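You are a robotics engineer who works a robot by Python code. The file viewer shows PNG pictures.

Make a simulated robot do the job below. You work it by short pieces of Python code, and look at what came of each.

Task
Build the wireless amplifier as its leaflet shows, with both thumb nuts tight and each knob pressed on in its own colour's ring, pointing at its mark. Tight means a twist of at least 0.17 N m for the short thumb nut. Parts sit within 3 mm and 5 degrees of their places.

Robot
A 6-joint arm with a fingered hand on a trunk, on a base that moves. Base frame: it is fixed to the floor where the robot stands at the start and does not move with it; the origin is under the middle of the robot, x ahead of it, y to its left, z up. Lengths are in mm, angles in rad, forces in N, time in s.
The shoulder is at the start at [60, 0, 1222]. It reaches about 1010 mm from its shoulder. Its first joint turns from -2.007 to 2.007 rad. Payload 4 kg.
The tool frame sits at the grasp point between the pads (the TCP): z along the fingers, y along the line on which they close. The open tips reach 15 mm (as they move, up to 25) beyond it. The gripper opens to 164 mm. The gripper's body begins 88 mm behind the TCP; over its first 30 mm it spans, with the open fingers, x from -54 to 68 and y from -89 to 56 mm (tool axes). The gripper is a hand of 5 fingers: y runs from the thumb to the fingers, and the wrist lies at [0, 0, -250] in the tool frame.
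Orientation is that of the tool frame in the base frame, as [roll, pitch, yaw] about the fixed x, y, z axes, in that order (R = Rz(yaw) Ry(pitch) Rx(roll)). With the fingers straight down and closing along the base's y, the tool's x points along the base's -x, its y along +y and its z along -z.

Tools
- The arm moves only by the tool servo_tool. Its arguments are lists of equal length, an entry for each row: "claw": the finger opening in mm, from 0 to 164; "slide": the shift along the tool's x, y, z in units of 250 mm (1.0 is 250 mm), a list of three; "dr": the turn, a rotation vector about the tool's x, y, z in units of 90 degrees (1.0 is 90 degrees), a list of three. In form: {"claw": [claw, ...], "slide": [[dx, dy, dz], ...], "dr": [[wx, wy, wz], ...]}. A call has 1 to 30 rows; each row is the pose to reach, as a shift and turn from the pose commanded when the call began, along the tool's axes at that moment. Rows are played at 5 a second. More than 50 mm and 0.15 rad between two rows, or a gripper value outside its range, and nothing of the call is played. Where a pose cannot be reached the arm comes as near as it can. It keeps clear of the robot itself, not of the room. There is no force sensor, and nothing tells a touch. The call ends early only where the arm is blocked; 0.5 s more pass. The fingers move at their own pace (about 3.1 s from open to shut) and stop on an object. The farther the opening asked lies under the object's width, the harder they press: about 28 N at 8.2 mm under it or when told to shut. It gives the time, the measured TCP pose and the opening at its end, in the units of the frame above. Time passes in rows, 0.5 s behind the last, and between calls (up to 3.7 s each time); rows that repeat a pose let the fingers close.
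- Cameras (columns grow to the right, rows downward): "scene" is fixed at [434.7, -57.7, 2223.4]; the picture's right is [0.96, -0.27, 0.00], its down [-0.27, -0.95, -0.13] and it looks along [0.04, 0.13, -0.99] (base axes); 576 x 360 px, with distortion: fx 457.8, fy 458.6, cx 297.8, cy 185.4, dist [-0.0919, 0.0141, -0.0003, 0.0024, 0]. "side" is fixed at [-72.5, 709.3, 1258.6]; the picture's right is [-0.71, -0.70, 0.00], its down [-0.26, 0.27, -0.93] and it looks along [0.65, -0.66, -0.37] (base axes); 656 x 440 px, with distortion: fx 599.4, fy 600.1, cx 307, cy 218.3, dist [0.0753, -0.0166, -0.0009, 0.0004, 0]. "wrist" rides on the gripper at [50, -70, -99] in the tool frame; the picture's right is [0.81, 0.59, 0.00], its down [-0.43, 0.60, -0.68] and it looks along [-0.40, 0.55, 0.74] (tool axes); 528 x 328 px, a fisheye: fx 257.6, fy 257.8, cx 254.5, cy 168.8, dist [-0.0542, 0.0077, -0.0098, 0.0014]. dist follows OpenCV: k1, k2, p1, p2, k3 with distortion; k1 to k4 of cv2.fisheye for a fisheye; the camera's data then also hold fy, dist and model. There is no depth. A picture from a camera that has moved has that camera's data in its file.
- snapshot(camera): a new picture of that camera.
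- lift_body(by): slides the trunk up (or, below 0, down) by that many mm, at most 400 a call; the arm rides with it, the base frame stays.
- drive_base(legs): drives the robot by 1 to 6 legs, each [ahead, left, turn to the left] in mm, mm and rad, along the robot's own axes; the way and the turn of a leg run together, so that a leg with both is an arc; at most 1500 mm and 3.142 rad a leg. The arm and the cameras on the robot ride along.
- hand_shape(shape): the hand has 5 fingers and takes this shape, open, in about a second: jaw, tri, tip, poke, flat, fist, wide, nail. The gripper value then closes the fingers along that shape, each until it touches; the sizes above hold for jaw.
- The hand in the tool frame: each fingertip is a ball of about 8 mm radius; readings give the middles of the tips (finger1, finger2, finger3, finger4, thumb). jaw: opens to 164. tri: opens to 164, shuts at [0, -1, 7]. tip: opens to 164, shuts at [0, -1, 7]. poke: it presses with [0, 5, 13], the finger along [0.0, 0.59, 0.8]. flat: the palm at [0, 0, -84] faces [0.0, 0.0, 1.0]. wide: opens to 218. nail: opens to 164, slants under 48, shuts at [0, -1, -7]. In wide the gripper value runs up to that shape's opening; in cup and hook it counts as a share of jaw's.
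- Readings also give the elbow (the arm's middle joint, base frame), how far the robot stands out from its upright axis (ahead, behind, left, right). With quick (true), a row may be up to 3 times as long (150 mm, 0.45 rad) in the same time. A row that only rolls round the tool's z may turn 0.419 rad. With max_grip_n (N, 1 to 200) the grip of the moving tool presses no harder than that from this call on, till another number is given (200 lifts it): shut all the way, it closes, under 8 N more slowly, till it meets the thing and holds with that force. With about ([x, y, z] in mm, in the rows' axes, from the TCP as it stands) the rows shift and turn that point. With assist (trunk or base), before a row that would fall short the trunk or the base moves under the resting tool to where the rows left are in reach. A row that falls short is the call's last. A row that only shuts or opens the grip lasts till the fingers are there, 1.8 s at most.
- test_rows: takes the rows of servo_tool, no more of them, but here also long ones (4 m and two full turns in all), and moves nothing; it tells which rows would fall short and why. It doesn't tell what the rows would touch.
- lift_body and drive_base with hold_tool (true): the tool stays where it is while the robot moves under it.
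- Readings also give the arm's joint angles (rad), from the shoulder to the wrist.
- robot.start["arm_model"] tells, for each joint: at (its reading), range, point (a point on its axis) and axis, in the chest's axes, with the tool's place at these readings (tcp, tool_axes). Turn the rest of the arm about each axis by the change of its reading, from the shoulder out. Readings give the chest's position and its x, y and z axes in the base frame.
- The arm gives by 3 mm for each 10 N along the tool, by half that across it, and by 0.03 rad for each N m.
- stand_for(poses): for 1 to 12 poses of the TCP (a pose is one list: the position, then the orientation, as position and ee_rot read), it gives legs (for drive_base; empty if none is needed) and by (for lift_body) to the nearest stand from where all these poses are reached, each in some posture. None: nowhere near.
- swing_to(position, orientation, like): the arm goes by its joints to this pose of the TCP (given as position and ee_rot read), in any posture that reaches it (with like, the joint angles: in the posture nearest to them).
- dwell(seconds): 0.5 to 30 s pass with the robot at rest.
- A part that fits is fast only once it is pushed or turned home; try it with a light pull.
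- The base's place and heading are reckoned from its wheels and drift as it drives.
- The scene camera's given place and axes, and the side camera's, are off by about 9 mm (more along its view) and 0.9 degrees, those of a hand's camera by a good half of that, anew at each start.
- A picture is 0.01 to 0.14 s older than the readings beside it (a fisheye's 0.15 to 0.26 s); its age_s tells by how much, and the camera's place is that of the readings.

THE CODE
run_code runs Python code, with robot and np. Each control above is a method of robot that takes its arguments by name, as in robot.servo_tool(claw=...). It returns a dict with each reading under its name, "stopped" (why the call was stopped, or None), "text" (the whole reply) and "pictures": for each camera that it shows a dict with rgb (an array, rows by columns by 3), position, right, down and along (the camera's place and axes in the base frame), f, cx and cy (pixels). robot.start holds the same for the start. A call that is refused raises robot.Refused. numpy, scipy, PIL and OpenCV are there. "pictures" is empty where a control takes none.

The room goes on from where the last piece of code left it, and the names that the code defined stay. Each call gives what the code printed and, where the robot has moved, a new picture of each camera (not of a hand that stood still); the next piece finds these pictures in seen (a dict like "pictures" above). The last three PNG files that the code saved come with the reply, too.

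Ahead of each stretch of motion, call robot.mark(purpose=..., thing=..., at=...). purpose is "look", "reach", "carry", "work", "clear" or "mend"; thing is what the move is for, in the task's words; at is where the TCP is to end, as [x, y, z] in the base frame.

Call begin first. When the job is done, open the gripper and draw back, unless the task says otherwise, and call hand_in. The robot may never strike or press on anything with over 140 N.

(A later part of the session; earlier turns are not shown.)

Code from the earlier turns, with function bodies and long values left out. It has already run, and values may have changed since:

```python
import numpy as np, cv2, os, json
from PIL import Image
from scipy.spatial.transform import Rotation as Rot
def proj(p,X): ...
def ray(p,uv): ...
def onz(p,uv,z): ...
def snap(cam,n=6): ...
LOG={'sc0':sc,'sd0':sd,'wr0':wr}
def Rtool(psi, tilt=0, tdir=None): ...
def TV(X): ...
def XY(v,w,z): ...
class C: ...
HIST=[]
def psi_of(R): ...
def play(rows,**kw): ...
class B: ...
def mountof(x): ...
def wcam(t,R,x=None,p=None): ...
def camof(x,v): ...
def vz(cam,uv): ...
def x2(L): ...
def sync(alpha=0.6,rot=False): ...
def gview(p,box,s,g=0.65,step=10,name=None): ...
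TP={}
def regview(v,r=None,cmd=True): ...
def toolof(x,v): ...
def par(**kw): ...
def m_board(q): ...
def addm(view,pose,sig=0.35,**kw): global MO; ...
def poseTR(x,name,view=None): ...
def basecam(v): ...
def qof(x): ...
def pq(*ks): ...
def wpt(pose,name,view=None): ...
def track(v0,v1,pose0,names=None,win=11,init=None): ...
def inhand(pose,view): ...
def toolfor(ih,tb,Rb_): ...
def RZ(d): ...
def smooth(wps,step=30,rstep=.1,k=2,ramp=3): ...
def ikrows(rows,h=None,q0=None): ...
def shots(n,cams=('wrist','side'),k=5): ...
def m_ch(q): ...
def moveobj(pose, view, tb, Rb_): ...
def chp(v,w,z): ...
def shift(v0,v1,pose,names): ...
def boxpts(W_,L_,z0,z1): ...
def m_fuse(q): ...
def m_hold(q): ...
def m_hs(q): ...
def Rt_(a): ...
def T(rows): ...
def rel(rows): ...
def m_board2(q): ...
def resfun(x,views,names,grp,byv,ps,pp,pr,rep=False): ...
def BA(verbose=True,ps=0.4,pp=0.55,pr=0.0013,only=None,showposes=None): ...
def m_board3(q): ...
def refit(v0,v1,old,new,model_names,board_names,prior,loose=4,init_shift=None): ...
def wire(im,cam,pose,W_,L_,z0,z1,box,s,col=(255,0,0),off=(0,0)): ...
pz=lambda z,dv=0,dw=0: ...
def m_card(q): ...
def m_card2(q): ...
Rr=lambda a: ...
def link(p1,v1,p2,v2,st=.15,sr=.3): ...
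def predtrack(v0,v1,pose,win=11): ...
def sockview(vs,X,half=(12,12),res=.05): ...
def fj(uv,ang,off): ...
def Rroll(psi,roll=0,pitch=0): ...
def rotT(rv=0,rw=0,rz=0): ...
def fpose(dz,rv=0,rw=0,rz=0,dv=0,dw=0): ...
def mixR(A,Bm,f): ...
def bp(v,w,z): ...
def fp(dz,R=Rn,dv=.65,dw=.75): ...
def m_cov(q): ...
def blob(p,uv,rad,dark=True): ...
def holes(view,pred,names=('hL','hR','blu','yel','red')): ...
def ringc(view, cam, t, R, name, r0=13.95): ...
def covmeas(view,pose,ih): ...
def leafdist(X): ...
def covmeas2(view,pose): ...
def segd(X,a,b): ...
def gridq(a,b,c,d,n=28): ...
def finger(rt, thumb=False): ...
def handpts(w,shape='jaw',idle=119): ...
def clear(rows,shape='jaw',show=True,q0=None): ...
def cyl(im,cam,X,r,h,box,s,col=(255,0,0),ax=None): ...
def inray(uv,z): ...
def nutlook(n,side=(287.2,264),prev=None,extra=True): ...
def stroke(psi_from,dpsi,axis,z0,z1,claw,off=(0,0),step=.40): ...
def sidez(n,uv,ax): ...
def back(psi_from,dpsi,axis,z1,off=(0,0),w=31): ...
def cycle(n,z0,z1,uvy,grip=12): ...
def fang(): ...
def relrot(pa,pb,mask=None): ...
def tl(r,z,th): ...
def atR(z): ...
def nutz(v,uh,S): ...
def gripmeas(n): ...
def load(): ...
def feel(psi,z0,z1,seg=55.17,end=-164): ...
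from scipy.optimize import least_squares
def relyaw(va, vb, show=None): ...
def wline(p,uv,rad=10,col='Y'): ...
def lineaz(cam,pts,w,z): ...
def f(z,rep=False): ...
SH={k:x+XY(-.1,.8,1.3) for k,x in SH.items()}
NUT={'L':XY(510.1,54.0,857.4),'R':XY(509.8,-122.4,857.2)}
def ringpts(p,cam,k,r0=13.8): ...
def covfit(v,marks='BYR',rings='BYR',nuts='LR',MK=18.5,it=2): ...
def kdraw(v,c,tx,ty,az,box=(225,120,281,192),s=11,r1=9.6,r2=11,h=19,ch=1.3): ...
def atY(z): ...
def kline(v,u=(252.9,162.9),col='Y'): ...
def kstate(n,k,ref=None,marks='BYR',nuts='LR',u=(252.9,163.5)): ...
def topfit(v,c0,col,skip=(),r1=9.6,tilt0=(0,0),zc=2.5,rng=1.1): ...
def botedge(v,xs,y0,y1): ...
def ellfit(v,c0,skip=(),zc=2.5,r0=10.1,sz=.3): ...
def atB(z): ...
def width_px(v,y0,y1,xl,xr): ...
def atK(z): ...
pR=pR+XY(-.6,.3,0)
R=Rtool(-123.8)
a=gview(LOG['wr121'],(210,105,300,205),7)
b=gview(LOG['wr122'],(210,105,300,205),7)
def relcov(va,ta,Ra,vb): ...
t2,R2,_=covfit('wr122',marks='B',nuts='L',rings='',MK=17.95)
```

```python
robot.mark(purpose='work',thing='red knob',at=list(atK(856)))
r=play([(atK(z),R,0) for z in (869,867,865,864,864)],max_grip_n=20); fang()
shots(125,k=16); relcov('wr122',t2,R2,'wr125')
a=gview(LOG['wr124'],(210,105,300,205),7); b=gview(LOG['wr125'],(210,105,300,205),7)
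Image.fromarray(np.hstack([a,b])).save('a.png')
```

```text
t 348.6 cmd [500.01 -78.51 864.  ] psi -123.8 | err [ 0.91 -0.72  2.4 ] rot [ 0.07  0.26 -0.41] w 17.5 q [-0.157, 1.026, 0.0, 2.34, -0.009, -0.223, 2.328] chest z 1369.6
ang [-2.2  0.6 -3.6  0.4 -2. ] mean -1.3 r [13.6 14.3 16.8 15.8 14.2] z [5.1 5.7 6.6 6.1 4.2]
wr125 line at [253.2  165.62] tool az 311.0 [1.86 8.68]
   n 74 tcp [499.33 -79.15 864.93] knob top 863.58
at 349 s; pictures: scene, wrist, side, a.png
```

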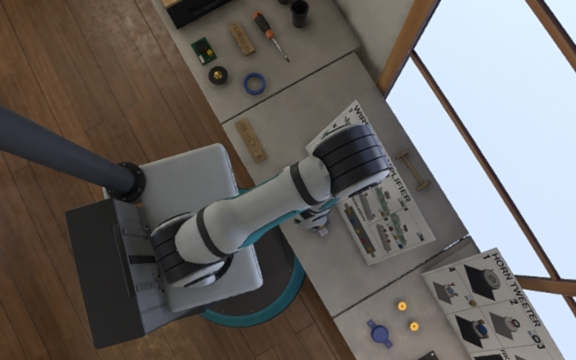

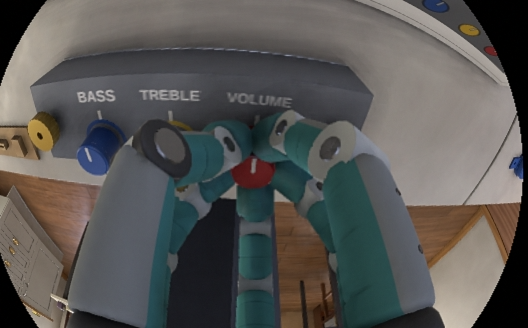

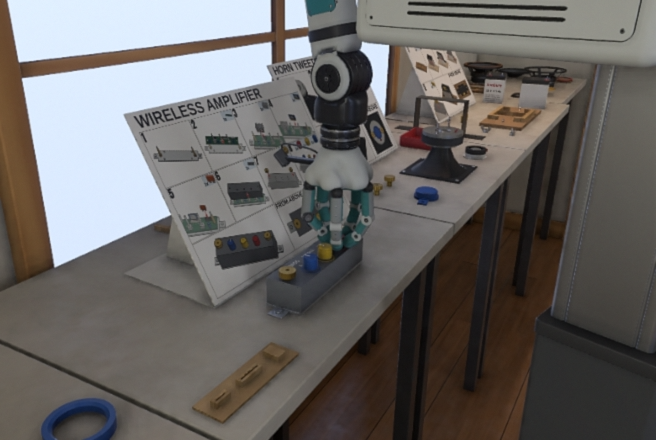

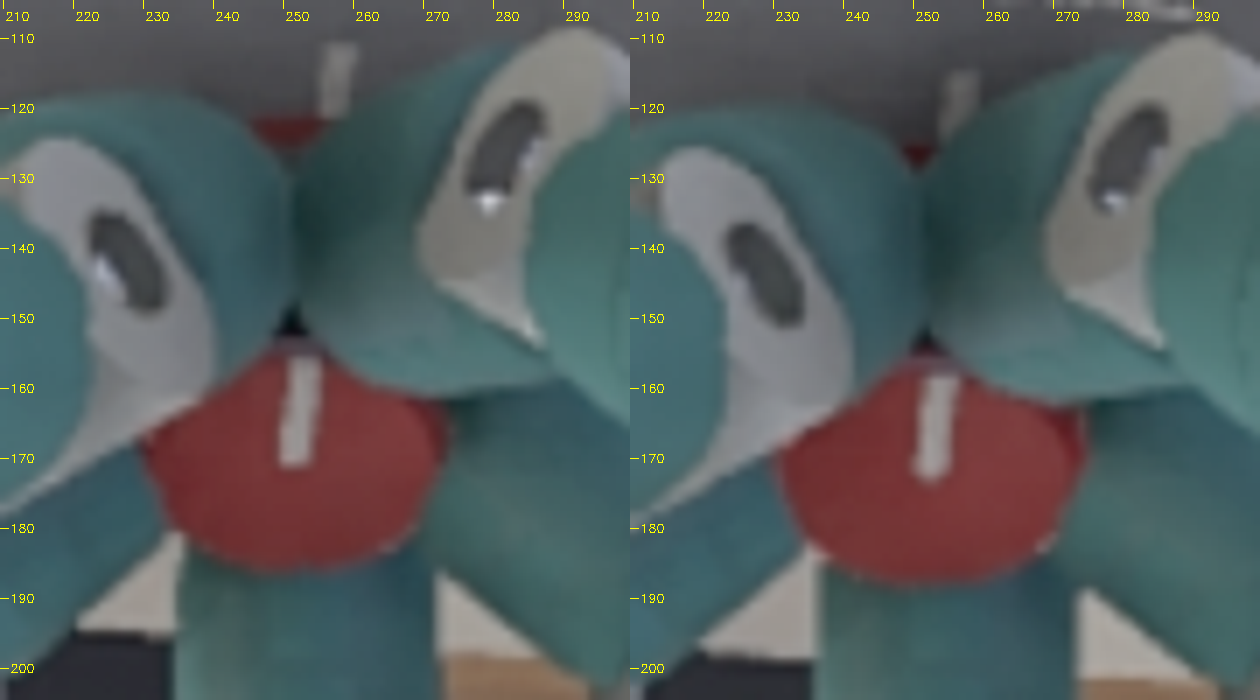

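```python
R=Rtool(-124.6)
r=play([(atK(z),R,0) for z in (862,859.5,857,855,855)]); fang()
shots(126,k=16); relcov('wr122',t2,R2,'wr126')
a=gview(LOG['wr125'],(210,105,300,205),7); b=gview(LOG['wr126'],(210,105,300,205),7)
Image.fromarray(np.hstack([a,b])).save('a.png')
# blue knob's top from the hover views
for v in ('wr119','wr120'):
    t,R_,cam=covfit(v,MK=17.95,nuts='L',rings='R'); u0=proj(cam,(SH['B']+XY(5.1,0,3.8))[None])[0]; ul,pts,w=wline(LOG[v],u0,9,'B')
    for z in (862,863,864): print(z,lineaz(cam,pts,w,z))
```

```text
t 349.7 cmd [500.01 -78.51 855.  ] psi -124.6 | err [ 0.36 -1.72  9.1 ] rot [ 0.03  0.23 -0.06] w 17.7 q [-0.157, 1.033, 0.0, 2.335, -0.007, -0.223, 2.337] chest z 1369.4
ang [-7.   1.3 -5.3  0.4 -2. ] mean -2.5 r [13.5 14.6 16.3 15.8 14.2] z [5.1 5.5 4.5 6.1 4.2]
wr126 line at [253.15 167.89] tool az 310.6 [1.88 8.91]
   n 74 tcp [499.16 -79.08 863.63] knob top 864.03
pts [-0.04  0.11  0.07  0.08  0.03  0.33 -0.02  0.09] rings [(22, np.float64(-0.08), np.float64(0.05))]
wr119 tcp [497.57 -80.38 887.93] -cmd [-2.44 -1.87 32.93] psi -123.27 tilt [ -0.15   0.19 -57.3 ] sd [0.29 0.22 0.47 0.22 0.2  0.15]
862 (array([502.8 ,  11.11]), np.float64(0.7866984243026991), array([1.93, 9.18]))
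863 (array([503.49,  10.39]), np.float64(0.7866984243025854), array([1.91, 9.1 ]))
864 (array([504.17,   9.67]), np.float64(0.7866984243026991), array([1.89, 9.02]))
pts [-0.04 -0.01  0.04  0.41 -0.02  0.45 -0.01 -0.04] rings [(15, np.float64(-0.11), np.float64(0.07))]
wr120 tcp [499.42 -78.23 885.37] -cmd [-0.6   0.28 30.37] psi -124.02 tilt [ -0.29   0.13 -57.3 ] sd [0.28 0.18 0.41 0.17 0.2  0.13]
862 (array([502.61,  11.1 ]), np.float64(178.95381879277406), array([2.01, 9.25]))
863 (array([503.34,  10.38]), np.float64(178.95381879277414), array([1.99, 9.17]))
864 (array([504.07,   9.65]), np.float64(178.95381879277414), array([1.97, 9.08]))
at 350 s; pictures: scene, wrist, side, a.png
```

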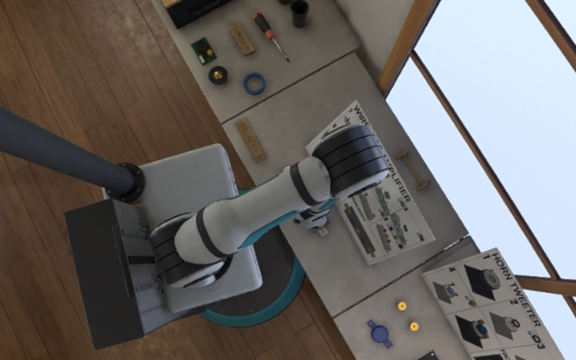

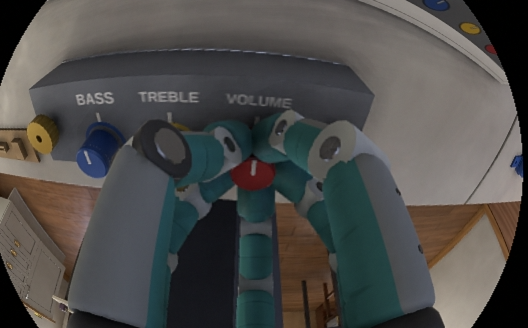

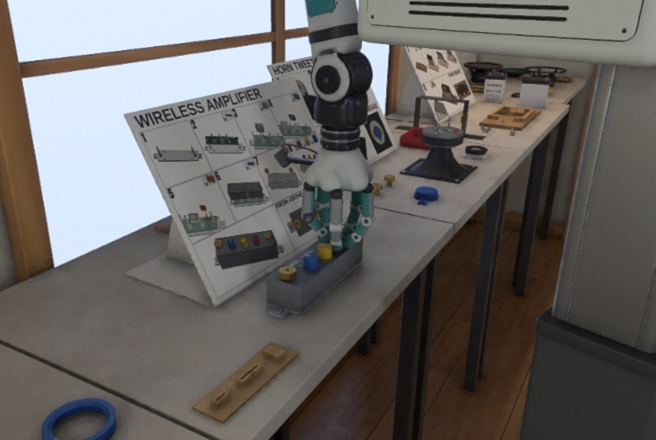

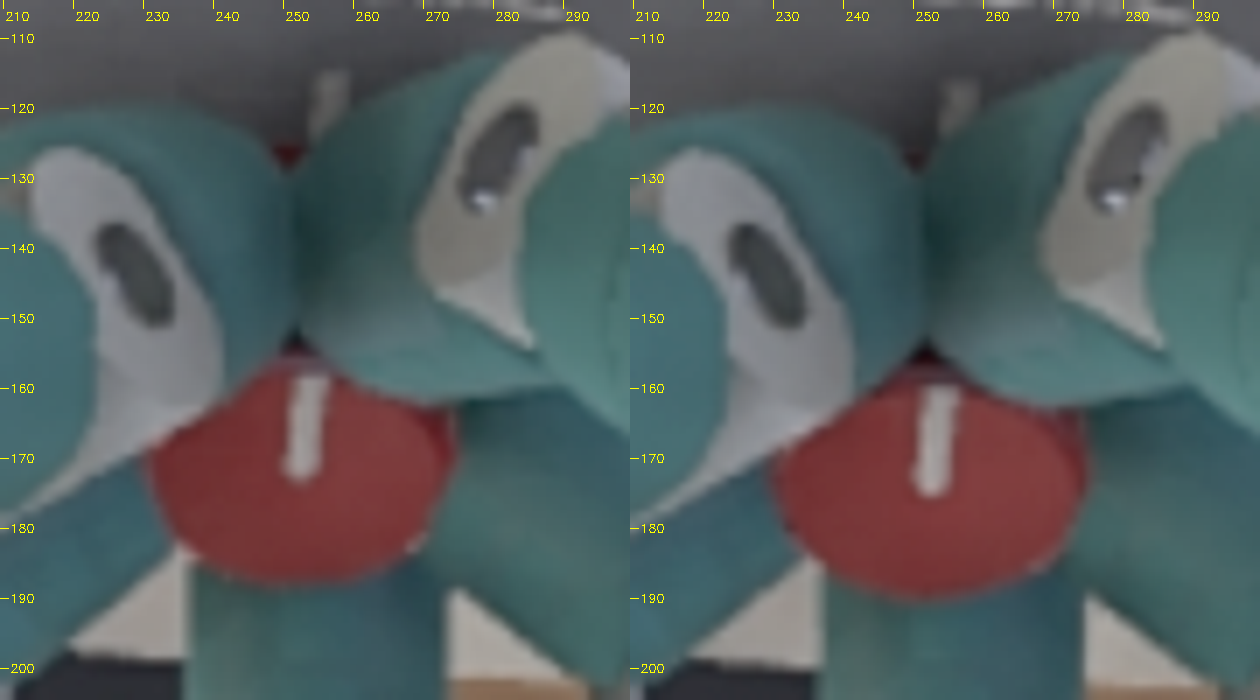

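```python
for h in HIST:
    r=h[3]
    if 72<r['t']<122 or 299<r['t']: print(r['t'],TV(h[0])[0].round(1),'claw',h[2],'w',r['width'],'errz %.1f'%(r['position'][2]-h[0][2]),'tipz',np.round(np.array(r['fingertips'])[[1,2,4],2].mean(),1))
relcov('wr122',t2,R2,'wr121')
```

```text
74.8 [458.7 222.2 830.3] claw 0.0 w 11.1 errz 1.9 tipz 4.8
76.4 [458.9 222.2 862. ] claw 0.0 w 11.1 errz 2.3 tipz 4.8
81.7 [524.4 -53.7 865.7] claw 0.0 w 11.1 errz 0.2 tipz 4.8
83.2 [523.2 -52.7 844.5] claw 0.0 w 10.2 errz -0.5 tipz 4.5
84.3 [523.4 -53.8 837.5] claw 0 w 10.2 errz 4.5 tipz 4.3
85.4 [524.8 -53.8 833. ] claw 0 w 10.7 errz 4.1 tipz 4.3
86.1 [524.8 -54.1 827.5] claw 0 w 11.0 errz 8.8 tipz 4.3
87.1 [524.4 -54.1 837.3] claw 0 w 10.1 errz -0.2 tipz 4.5
87.7 [524.4 -54.1 839.5] claw 0 w 10.0 errz 0.2 tipz 4.5
89.8 [524.4 -54.1 836.5] claw 20 w 20.2 errz 1.6 tipz 6.4
95.8 [457.3 275.6 858. ] claw 20.0 w 20.2 errz 0.8 tipz 6.4
98.5 [459.  274.5 822.4] claw 0 w 3.2 errz 1.8 tipz 6.0
99.8 [459.  274.5 856.4] claw 0 w 3.4 errz 1.3 tipz 6.0
101.1 [459.3 273.4 829.4] claw 0 w 3.2 errz 1.9 tipz 6.0
103.6 [459.  274.2 824.9] claw 15 w 14.2 errz 1.1 tipz 6.8
105.3 [459.8 273.9 826.1] claw 0 w 1.7 errz 2.0 tipz 7.0
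106.6 [459.8 273.9 838.1] claw 0 w 1.5 errz 2.3 tipz 7.0
113.0 [ 525.3 -101.1  850.1] claw 0 w 1.5 errz 1.6 tipz 6.6
113.8 [525.3 -99.6 837.1] claw 0 w 1.5 errz 2.5 tipz 6.6
114.8 [525.3 -99.6 829.1] claw 0 w 1.5 errz 4.2 tipz 6.6
115.7 [525.3 -99.6 822.6] claw 0 w 2.6 errz 8.9 tipz 6.5
117.4 [ 525.2 -100.   846. ] claw 14 w 13.8 errz 1.8 tipz 6.2
119.5 [ 525.2 -100.   830.5] claw 2 w 0.1 errz 13.6 tipz 7.4
299.8 [498.1 -34.7 886. ] claw 0.0 w 16.9 errz 0.5 tipz 5.8
302.0 [497.8 -36.  877. ] claw 0 w 16.9 errz 0.4 tipz 5.8
303.2 [497.8 -36.  868. ] claw 0 w 16.9 errz 1.4 tipz 5.9
304.1 [497.8 -36.  864. ] claw 0 w 17.0 errz 1.8 tipz 5.5
305.0 [497.8 -36.  860. ] claw 0 w 17.1 errz 5.4 tipz 5.5
305.7 [497.8 -36.  857. ] claw 0 w 18.6 errz 6.9 tipz 5.5
306.8 [497.8 -36.  866.2] claw 0 w 18.4 errz -1.0 tipz 5.5
308.7 [497.8 -36.  863.5] claw 30 w 30.5 errz 0.2 tipz 6.6
312.5 [ 445.9 -289.2  821. ] claw 36.0 w 34.9 errz -0.4 tipz 6.6
314.2 [ 447.3 -288.7  820.2] claw 0 w 18.4 errz -0.3 tipz 5.9
318.1 [498.3   9.3 886.5] claw 0.0 w 18.5 errz 1.7 tipz 5.6
319.7 [498.8   9.3 877. ] claw 0 w 18.7 errz 2.7 tipz 5.3
321.4 [498.6  10.5 868. ] claw 0 w 18.7 errz -0.1 tipz 5.3
322.7 [498.6  10.5 857.3] claw 0 w 19.3 errz 6.2 tipz 5.6
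323.8 [498.6  10.5 866.7] claw 0 w 18.8 errz -0.3 tipz 6.0
325.3 [498.6  10.5 864. ] claw 29 w 30.6 errz 0.3 tipz 5.1
330.9 [ 843.5 -291.1  848. ] claw 36.0 w 36.8 errz 0.6 tipz 6.2
332.7 [ 844.1 -290.5  820.5] claw 34 w 33.9 errz -2.7 tipz 6.5
334.6 [ 844.1 -288.   821.3] claw 0 w 16.3 errz 0.1 tipz 6.1
335.7 [ 840.6 -288.   844.3] claw 0 w 16.2 errz 0.9 tipz 6.1
340.9 [498.  -79.6 888. ] claw 0.0 w 16.2 errz -1.4 tipz 6.5
342.3 [500.4 -78.3 885.5] claw 0 w 16.3 errz 0.5 tipz 6.5
343.8 [500.6 -78.8 878. ] claw 0 w 16.3 errz -0.3 tipz 6.5
345.7 [500.  -78.5 859.3] claw 0 w 17.5 errz 6.8 tipz 6.1
346.8 [500.  -78.5 868.2] claw 0 w 17.5 errz 1.6 tipz 6.3
347.5 [500.  -78.5 870.2] claw 0 w 17.5 errz 0.3 tipz 6.3
348.6 [500.  -78.5 864. ] claw 0 w 17.5 errz 2.4 tipz 5.5
349.7 [500.  -78.5 855. ] claw 0 w 17.7 errz 9.1 tipz 4.7
wr121 line at [252.86 162.06] tool az 312.9 [1.77 8.35]
   n 73 tcp [499.85 -79.56 876.98] knob top 872.57
at 350 s; pictures: none, as the robot has not moved
```

```python
def relk(va,ta,Ra,vb,k,u,cmdz,nuts='L'):
    ca=wcam(ta,Ra); ga=cv2.cvtColor(LOG[va]['rgb'],cv2.COLOR_RGB2GRAY); gb=cv2.cvtColor(LOG[vb]['rgb'],cv2.COLOR_RGB2GRAY)
    pts=cv2.goodFeaturesToTrack(ga,800,.005,3)[:,0]; X=onz(ca,pts,843.65); Tc=TV(X); on=(Tc[:,0]>519)&(Tc[:,0]<536)&(abs(Tc[:,1]+35.3)<65)&(pts[:,1]<103)
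    pts,X=pts[on],X[on]; cb=wcam(*TP[vb]); g=proj(cb,X).astype(np.float32).reshape(-1,1,2)
    q,st,e=cv2.calcOpticalFlowPyrLK(ga,gb,pts.reshape(-1,1,2),g.copy(),winSize=(9,9),maxLevel=1,flags=cv2.OPTFLOW_USE_INITIAL_FLOW); q=q[:,0]; ok=st[:,0]==1; X,q=X[ok],q[ok]; sg=np.full(len(X),.35)
    for n in nuts:
        X=np.vstack([X,onz(ca,blob(LOG[va],proj(ca,NUT[n][None])[0],7)[0],NUT[n][2])]); q=np.vstack([q,blob(LOG[vb],proj(cb,NUT[n][None])[0],7)[0]]); sg=np.r_[sg,.1]
    f=lambda z:np.r_[((proj(wcam(ta+z[:3],Rot.from_rotvec(z[3:]/57.3).as_matrix()@Ra),X)-q)/sg[:,None]).ravel(),z[3:]/.2]
    s=least_squares(f,np.zeros(6),loss='soft_l1'); z=s.x; t=ta+z[:3]; R=Rot.from_rotvec(z[3:]/57.3).as_matrix()@Ra; cam=wcam(t,R)
    ul=wline(LOG[vb],u,11,k)[0]; d=ray(cam,ul)[0]; o=np.array(cam['position']); S=SH[k]+XY(5.1,0,0); kk=((S-o)[:2]@d[:2])/(d[:2]@d[:2]); Xk=o+kk*d
    print(vb,'n',ok.sum(),'cmd',cmdz,'tcp',TV(t)[0],'give %.2f'%(t[2]-cmdz),'knob top %.2f'%Xk[2],'line',ul.round(2),'sdz %.2f'%np.sqrt(np.linalg.inv(s.jac.T@s.jac)[2,2]))
ty,Ry,_=covfit('wr101',MK=17.95,rings='')
for v,c in (('wr99',886),('wr100',877),('wr101',868),('wr102',864),('wr103',860),('wr104',857),('wr105',866.2),('wr106',863.5)): relk('wr101',ty,Ry,v,'Y',(252,164),c,'LR')
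tb,Rb,_=covfit('wr111',MK=17.95,rings='',nuts='R')
for v,c in (('wr109',886.5),('wr110',877),('wr111',868),('wr112',857.3),('wr113',866.7),('wr114',864)): relk('wr111',tb,Rb,v,'B',(254.6,163.5),c,'R')
tr,Rr,_=covfit('wr121',MK=17.95,rings='',nuts='L')
for v,c in (('wr119',888),('wr120',885.5),('wr121',878),('wr122',859.3),('wr123',868.2),('wr124',870.2),('wr125',864),('wr126',855)): relk('wr121',tr,Rr,v,'R',(253,164),c,'L')
```

```text
pts [-0.19 -0.17  0.38  0.43  0.06 -0.45 -0.    0.04 -0.4   0.11] rings []
wr101 tcp [497.43 -35.63 867.86] -cmd [-2.58 42.88 12.86] psi -130.29 tilt [ -0.11   0.19 -57.3 ] sd [0.19 0.17 0.24 0.17 0.2  0.13]
wr99 n 73 cmd 886 tcp [498.51 -33.62 885.44] give -0.56 knob top 883.10 line [252.99 162.88] sdz 0.09
wr100 n 73 cmd 877 tcp [497.99 -35.2  876.26] give -0.74 knob top 874.59 line [253.02 163.04] sdz 0.08
wr101 n 73 cmd 868 tcp [497.43 -35.63 867.86] give -0.14 knob top 866.88 line [252.4  163.14] sdz 0.07
wr102 n 73 cmd 864 tcp [497.31 -35.17 864.58] give 0.58 knob top 863.94 line [252.66 163.43] sdz 0.08
wr103 n 73 cmd 860 tcp [497.39 -35.39 863.78] give 3.78 knob top 863.71 line [251.96 164.37] sdz 0.07
wr104 n 73 cmd 857 tcp [497.46 -35.4  863.41] give 6.41 knob top 863.58 line [251.97 164.84] sdz 0.08
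wr105 n 73 cmd 866.2 tcp [497.25 -35.19 864.33] give -1.87 knob top 864.25 line [252.52 164.14] sdz 0.08
wr106 n 73 cmd 863.5 tcp [497.48 -36.44 863.3 ] give -0.20 knob top 863.53 line [250.05 165.09] sdz 0.29
pts [ 0.01  0.31  0.02 -0.31  0.18 -0.15 -0.4   0.16] rings []
wr111 tcp [498.2  10.4 867.6] -cmd [-1.81 88.9  12.6 ] psi -136.33 tilt [  0.11   0.19 -57.3 ] sd [0.29 0.19 0.45 0.2  0.2  0.15]
wr109 n 70 cmd 886.5 tcp [498.03  10.66 886.69] give 0.19 knob top 884.25 line [254.92 161.88] sdz 0.31
wr110 n 70 cmd 877 tcp [499.08   9.53 878.58] give 1.58 knob top 875.04 line [254.83 162.21] sdz 0.22
wr111 n 70 cmd 868 tcp [498.2  10.4 867.6] give -0.40 knob top 865.29 line [254.62 162.37] sdz 0.19
wr112 n 70 cmd 857.3 tcp [498.02  10.72 863.38] give 6.08 knob top 863.32 line [254.79 165.25] sdz 0.19
wr113 n 70 cmd 866.7 tcp [498.38  11.07 865.17] give -1.53 knob top 863.46 line [255.03 163.41] sdz 0.20
wr114 n 70 cmd 864 tcp [497.45  10.59 863.64] give -0.36 knob top 863.35 line [254.07 164.01] sdz 0.21
pts [-0.05 -0.04  0.03  0.03 -0.02  0.11  0.06 -0.08] rings []
wr121 tcp [499.7  -79.72 877.65] -cmd [-0.31 -1.21 22.65] psi -124.19 tilt [ -0.33   0.07 -57.3 ] sd [0.3  0.17 0.44 0.19 0.2  0.14]
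wr119 n 66 cmd 888 tcp [497.01 -80.4  887.75] give -0.25 knob top 886.80 line [253.08 162.22] sdz 0.29
wr120 n 66 cmd 885.5 tcp [498.92 -78.14 885.38] give -0.12 knob top 881.80 line [253.04 161.96] sdz 0.22
wr121 n 66 cmd 878 tcp [499.7  -79.72 877.65] give -0.35 knob top 873.43 line [252.86 162.06] sdz 0.19
wr122 n 66 cmd 859.3 tcp [498.69 -79.15 865.56] give 6.26 knob top 864.58 line [253.64 165.13] sdz 0.28
wr123 n 66 cmd 868.2 tcp [499.05 -78.93 867.38] give -0.82 knob top 865.20 line [253.22 164.02] sdz 0.22
wr124 n 66 cmd 870.2 tcp [499.03 -78.77 869.33] give -0.87 knob top 867.01 line [252.29 163.81] sdz 0.23
wr125 n 66 cmd 864 tcp [499.55 -79.47 866.16] give 2.16 knob top 864.60 line [253.2  165.62] sdz 0.45
wr126 n 66 cmd 855 tcp [499.13 -79.34 864.29] give 9.29 knob top 864.74 line [253.15 167.89] sdz 0.37
at 350 s; pictures: none, as the robot has not moved
```

```python
r=play([(atK(z),R,0) for z in (858,862,865.5,868,869,869)]); fang()
shots(127,k=16); relk('wr121',tr,Rr,'wr127','R',(253,165),869,'L')
a=gview(LOG['wr126'],(210,105,300,205),7); b=gview(LOG['wr127'],(210,105,300,205),7)
Image.fromarray(np.hstack([a,b])).save('a.png')
```

```text
t 351.1 cmd [500.01 -78.51 869.  ] psi -124.6 | err [ 1.37  0.71 -1.1 ] rot [-0.05  0.31 -0.06] w 17.5 q [-0.162, 1.016, 0.0, 2.349, -0.002, -0.218, 2.335] chest z 1369.7
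ang [-7.  -0.9 -2.9  0.4 -1.6] mean -2.4 r [13.5 14.6 16.1 15.8 14.3] z [5.1 6.4 4.3 6.1 5.8]
wr127 n 66 cmd 869 tcp [498.94 -78.35 867.74] give -1.26 knob top 867.35 line [252.45 166.53] sdz 0.26
at 351 s; pictures: scene, wrist, side, a.png
```

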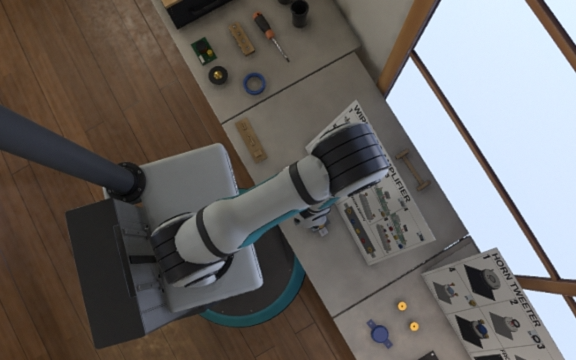

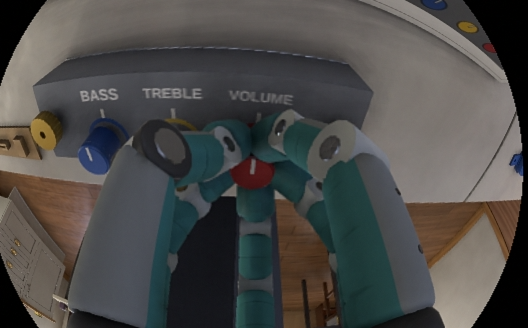

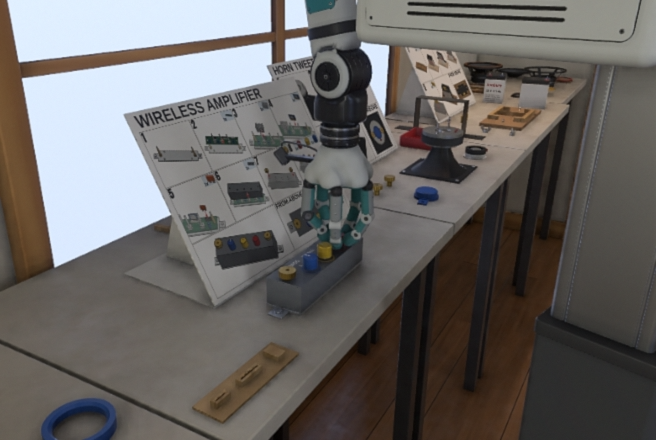

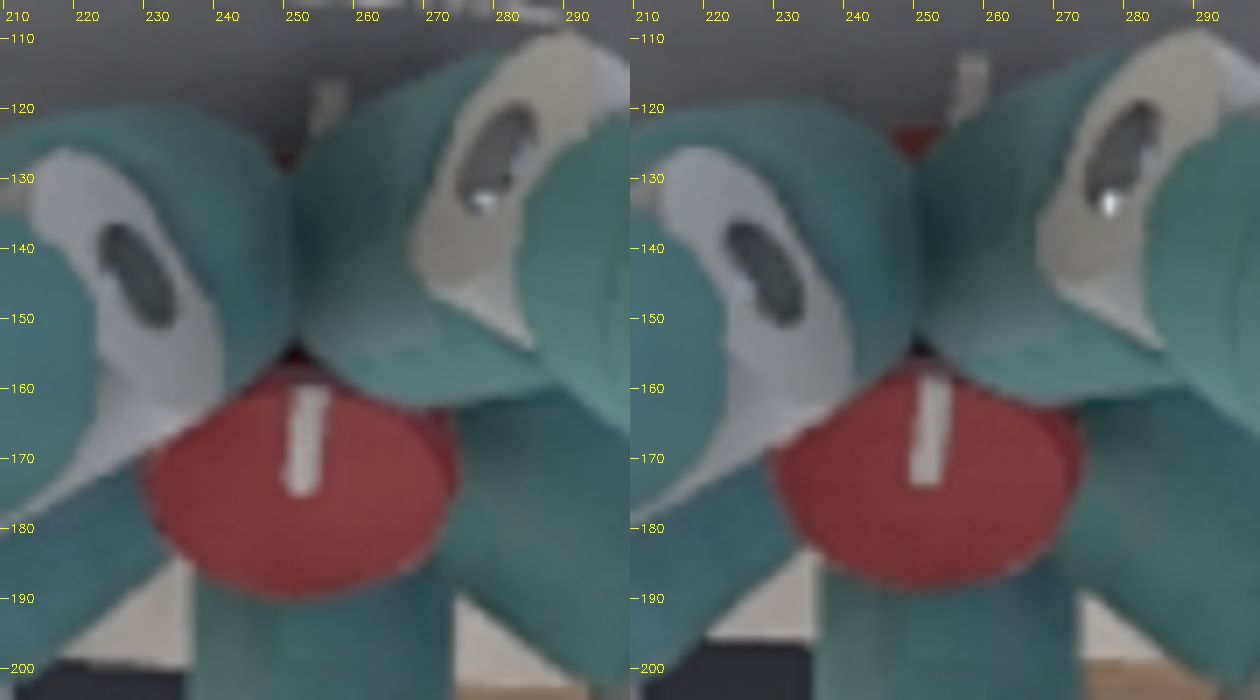

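```python
pR=pR+XY(-.6,0,0); R=Rtool(-125.2)
robot.mark(purpose='work',thing='red knob',at=list(atK(849.5)))
r=play([(atK(z),R,0) for z in (867,864,861,858,855,852,849.5,849.5)]); fang()
shots(128,k=16); relk('wr121',tr,Rr,'wr128','R',(253,168),849.5,'L'); kline('wr128',(253,168),'R')
a=gview(LOG['wr126'],(210,105,300,205),7); b=gview(LOG['wr128'],(210,105,300,205),7)
Image.fromarray(np.hstack([a,b])).save('a.png')
```

```text
t 352.7 cmd [499.41 -78.51 849.5 ] psi -125.2 | err [ 1.58 -0.02 13.3 ] rot [ 0.39  0.07 -0.04] w 18.0 q [-0.152, 1.037, 0.0, 2.332, -0.04, -0.227, 2.372] chest z 1369.3
ang [-7.   6.  -6.4  0.4  0. ] mean -1.4 r [13.5 14.2 16.8 15.8 14.2] z [5.1 4.7 4.6 6.1 4.5]
wr128 n 66 cmd 849.5 tcp [497.93 -78.32 858.38] give 8.88 knob top 860.97 line [252.1  169.01] sdz 0.43
wr128 line at [252.1  169.01] tool az 311.6 [1.94 9.58]
at 353 s; pictures: scene, wrist, side, a.png
```

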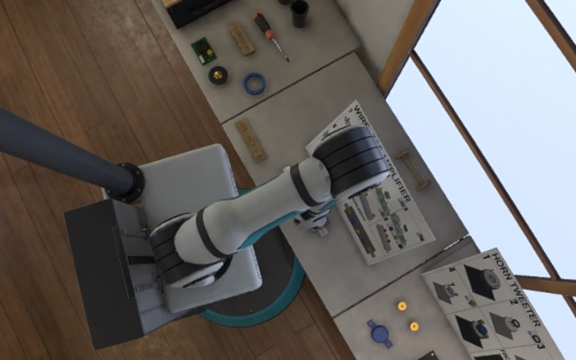

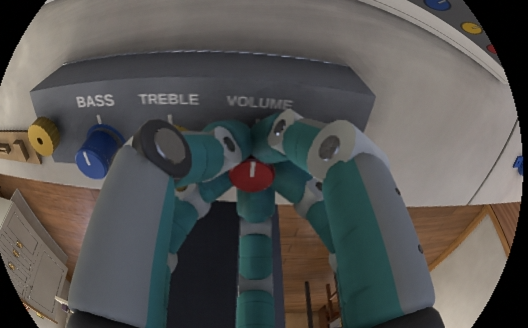

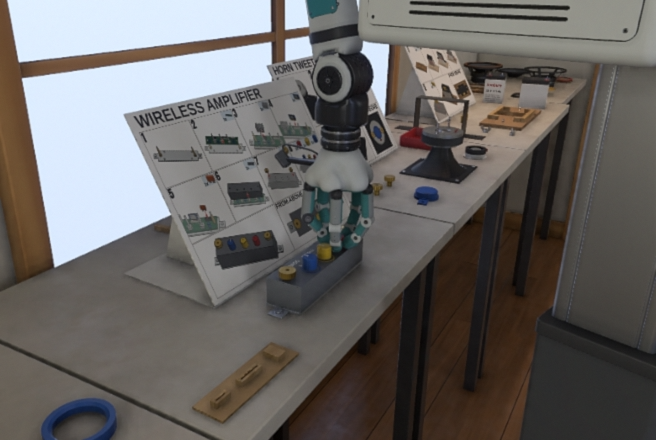

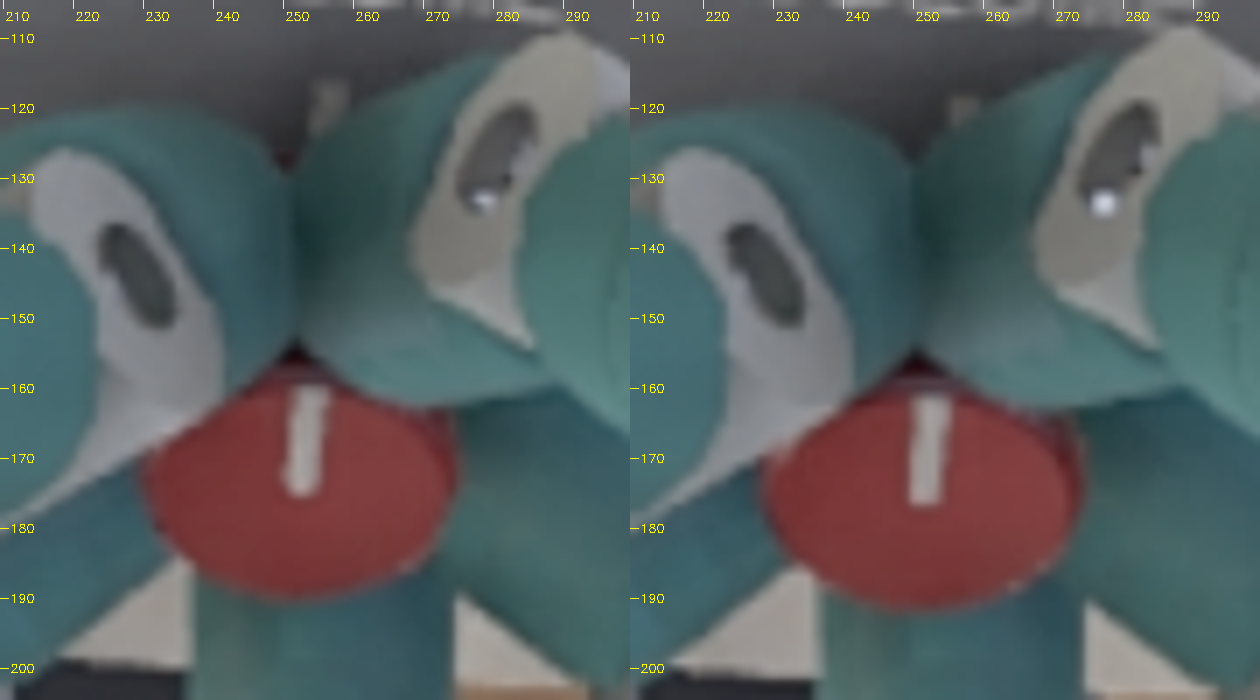

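```python
LOG['wr128']=snap('wrist',24); regview('wr128',C.last)
def relk2(va,ta,Ra,vb,k,u):
    ca=wcam(ta,Ra); up=lambda p:cv2.cvtColor(p['rgb'],cv2.COLOR_RGB2GRAY); ga,gb=up(LOG[va]),up(LOG[vb])
    pts=cv2.goodFeaturesToTrack(ga,1000,.004,3)[:,0]; X=onz(ca,pts,843.65); Tc=TV(X); on=(Tc[:,0]>513)&(Tc[:,0]<536)&(Tc[:,1]>-55)&(Tc[:,1]<30)&(pts[:,1]<112)
    pts,X=pts[on],X[on]; q,st,e=cv2.calcOpticalFlowPyrLK(ga,gb,pts.reshape(-1,1,2),None,winSize=(11,11),maxLevel=2); q=q[:,0]; ok=st[:,0]==1; X,q=X[ok],q[ok]; sg=np.full(len(X),.4)
    ex=[(NUT['L'],857.4),(SH['B']+XY(5.1,0,3.6),863.4),(XY(509.6+29.3,-136.2,843.6),843.6),(XY(509.6+29.3,65.6,843.6),843.6)]
    pe=np.array([proj(ca,x[None])[0] for x,_ in ex],np.float32); qe,st,e=cv2.calcOpticalFlowPyrLK(ga,gb,pe.reshape(-1,1,2),None,winSize=(15,15),maxLevel=2)
    for i,(x,z_) in enumerate(ex): X=np.vstack([X,x]); q=np.vstack([q,qe[i,0]]); sg=np.r_[sg,.12]
    f=lambda z:np.r_[((proj(wcam(ta+z[:3],Rot.from_rotvec(z[3:]/57.3).as_matrix()@Ra),X)-q)/sg[:,None]).ravel(),z[3:]/.5]
    s=least_squares(f,np.zeros(6),loss='soft_l1'); z=s.x; t=ta+z[:3]; R=Rot.from_rotvec(z[3:]/57.3).as_matrix()@Ra; cam=wcam(t,R)
    ul=wline(LOG[vb],u,11,k)[0]; d=ray(cam,ul)[0]; o=np.array(cam['position']); S=SH[k]+XY(5.1,0,0); kk=((S-o)[:2]@d[:2])/(d[:2]@d[:2]); Xk=o+kk*d
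    print(vb,'n',ok.sum(),'tcp',TV(t)[0],'rot',z[3:].round(2),'knob top %.2f'%Xk[2],'w %.1f'%TV(Xk)[0][1],'extra res',(s.fun[-11:-3]*.12).round(2))
    return t,R
t6,R6=relk2('wr122',t2,R2,'wr126','R',(253,168))
for v in ('wr125','wr126','wr127','wr128'): relk2('wr126',t6,R6,v,'R',(253,167))
LOG['sd128']=snap('side',30)
Image.fromarray(np.hstack([gview(LOG['sd126'],(295,225,365,280),12),gview(LOG['sd128'],(295,225,365,280),12)])).save('a.png')
```

```text
wr126 n 45 tcp [499.03 -79.07 863.32] rot [-0.01 -0.03 -0.59] knob top 863.86 w -78.6 extra res [ 0.04  0.04 -0.25 -1.02  0.    0.05 -0.05  0.27]
wr125 n 44 tcp [499.3  -79.12 864.89] rot [-0.05  0.22  0.55] knob top 863.56 w -78.7 extra res [-0.04  0.03  0.12  0.24 -0.02 -0.01  0.17 -0.18]
wr126 n 44 tcp [499.03 -79.07 863.32] rot [-0.  0. -0.] knob top 863.86 w -78.6 extra res [ 0. -0.  0.  0. -0. -0. -0. -0.]
wr127 n 44 tcp [498.88 -78.08 866.87] rot [-0.07  0.09  0.05] knob top 866.54 w -77.3 extra res [-0.1   0.08  2.34 -1.08  0.01 -0.04  0.18 -0.17]
wr128 n 44 tcp [499.33 -78.75 862.03] rot [ 0.53 -0.34 -0.51] knob top 863.04 w -77.9 extra res [-0.05 -0.04  1.42  1.24 -0.02 -0.03  0.03 -0.06]
at 353 s; pictures: a.png
```

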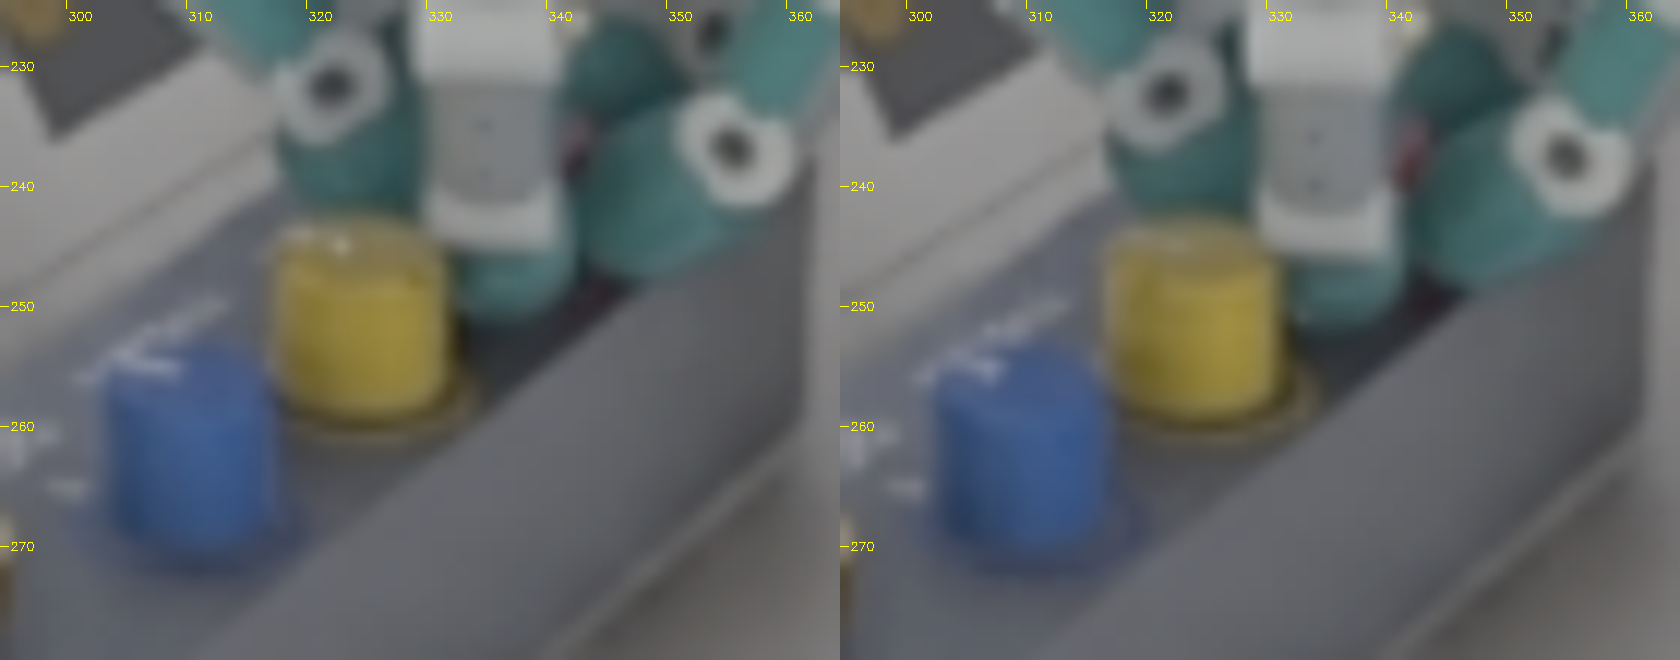

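```python
def shiftof(pa,pb,box):
    f=lambda p:cv2.resize(cv2.GaussianBlur(p['rgb'].astype(np.float32),(0,0),.6),None,fx=1,fy=1)
    A,Bm=f(pa),f(pb); yy,xx=np.mgrid[box[1]:box[3],box[0]:box[2]].astype(np.float32); n=lambda x:x/(x.sum(-1,keepdims=True)+1e-6)
    a=A[box[1]:box[3],box[0]:box[2]]; best=None
    for dx in np.arange(-2,2.01,.05):
        for dy in np.arange(-2.5,2.51,.05):
            b=cv2.remap(Bm,xx+np.float32(dx),yy+np.float32(dy),cv2.INTER_CUBIC); e=((n(a)-n(b))**2).sum()*40000+((a-a.mean((0,1))-b+b.mean((0,1)))**2).sum()*.3
            if best is None or e<best[0]: best=(e,dx,dy)
    return np.round(best[1:],2)
for n in (120,121,122,123,124,125,126,127,128):
    print(n,'yellow',shiftof(LOG['sd119'],LOG['sd%d'%n],(318,247,330,262)),'blue',shiftof(LOG['sd119'],LOG['sd%d'%n],(301,253,316,272)),'nutL',shiftof(LOG['sd119'],LOG['sd%d'%n],(276,263,297,282)))
Image.fromarray(np.hstack([gview(LOG['sd%d'%n],(298,228,348,278),11) for n in (126,127,128)])).save('a.png')
Image.fromarray(np.hstack([gview(LOG['wr%d'%n],(68,105,138,185),8) for n in (126,127,128)])).save('b.png')
```

```text
120 yellow [0.   0.05] blue [ 0.   -0.05] nutL [ 0. -0.]
121 yellow [-0.2   0.05] blue [ 0.  -0.1] nutL [ 0. -0.]
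122 yellow [0.1  0.15] blue [ 0.1 -0.1] nutL [ 0. -0.]
123 yellow [ 0.   -0.15] blue [-0.05 -0.2 ] nutL [ 0. -0.]
124 yellow [-0.25 -1.  ] blue [-0.45 -0.75] nutL [ 0. -0.]
125 yellow [0.35 0.1 ] blue [ 0.25 -0.1 ] nutL [ 0. -0.]
126 yellow [0.25 0.15] blue [ 0.3 -0.1] nutL [ 0. -0.]
127 yellow [ 0.05 -0.75] blue [ 0.1 -0.3] nutL [ 0. -0.]
128 yellow [-0.15  0.25] blue [-0.4  -0.05] nutL [ 0. -0.]
at 353 s; pictures: a.png, b.png
```

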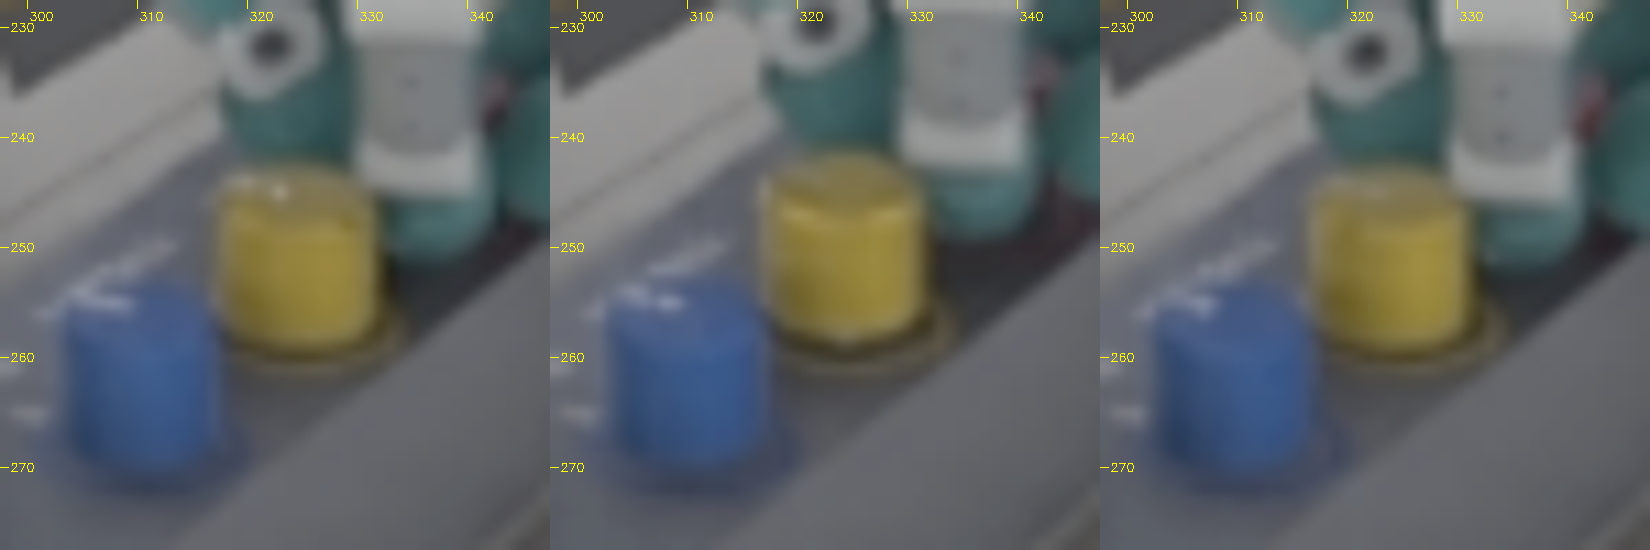

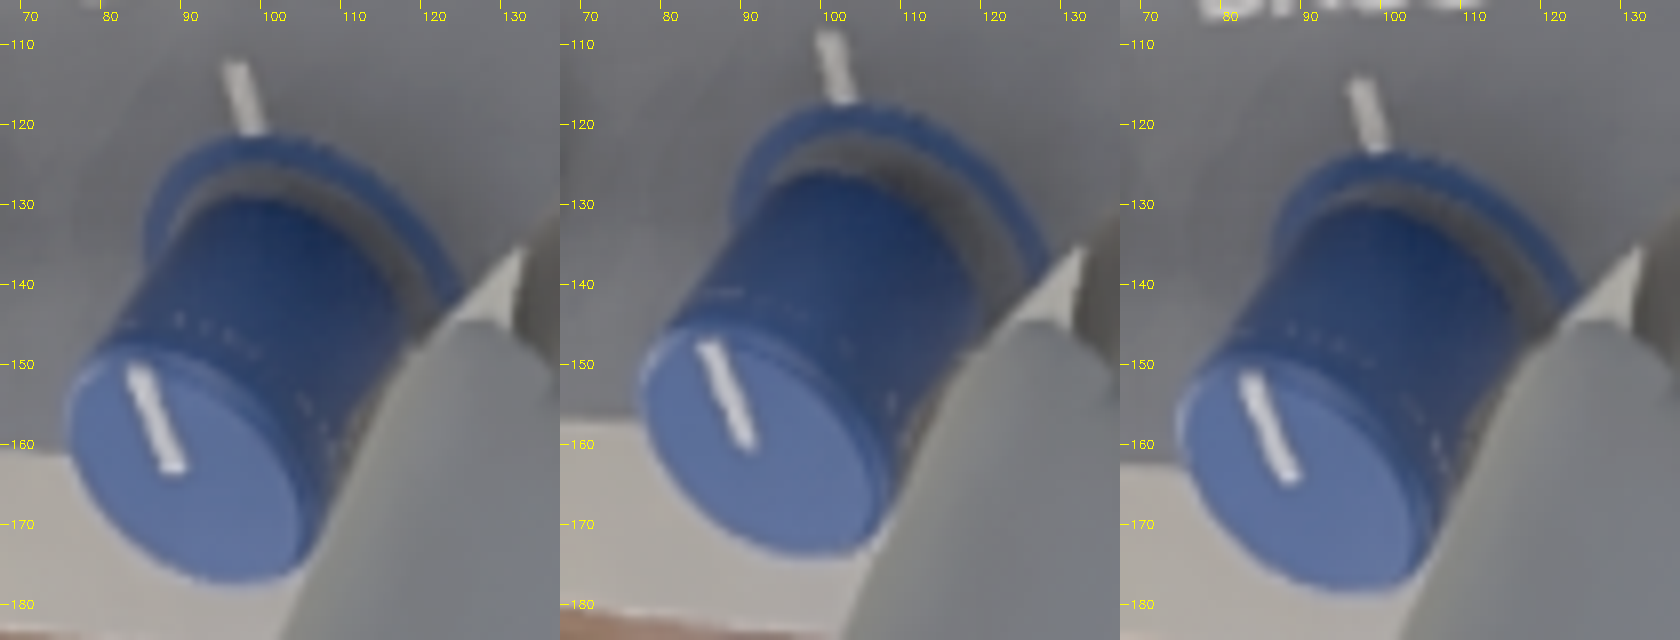

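```python
pR=pR+XY(-.3,-.8,0)
robot.mark(purpose='clear',thing='red knob',at=list(XY(465,-55,965)))
r=play([(atK(z),R,0) for z in (853,857,860.5,862)]+[(atK(863),R,30)]*3+[(atK(865),R,33)],max_grip_n=12); fang()
shots(129,k=8); kline('wr129',(252,167),'R')
Image.fromarray(gview(LOG['wr129'],(200,100,310,205),8)).save('a.png')
```

```text
t 354.8 cmd [499.11 -79.31 865.  ] psi -125.2 | err [-0.22 -1.07  0.8 ] rot [0.48 0.07 0.13] w 33.4 q [-0.15, 1.026, 0.0, 2.344, -0.033, -0.227, 2.363] chest z 1369.2
ang [-2.6  1.1 -2.7 -1.9  1.1] mean -1.0 r [24.1 24.1 24.8 24.5 25.2] z [5.8 5.8 6.7 5.9 6.5]
wr129 line at [251.21 163.85] tool az 311.1 [1.87 8.95]
at 355 s; pictures: scene, wrist, side, a.png
```

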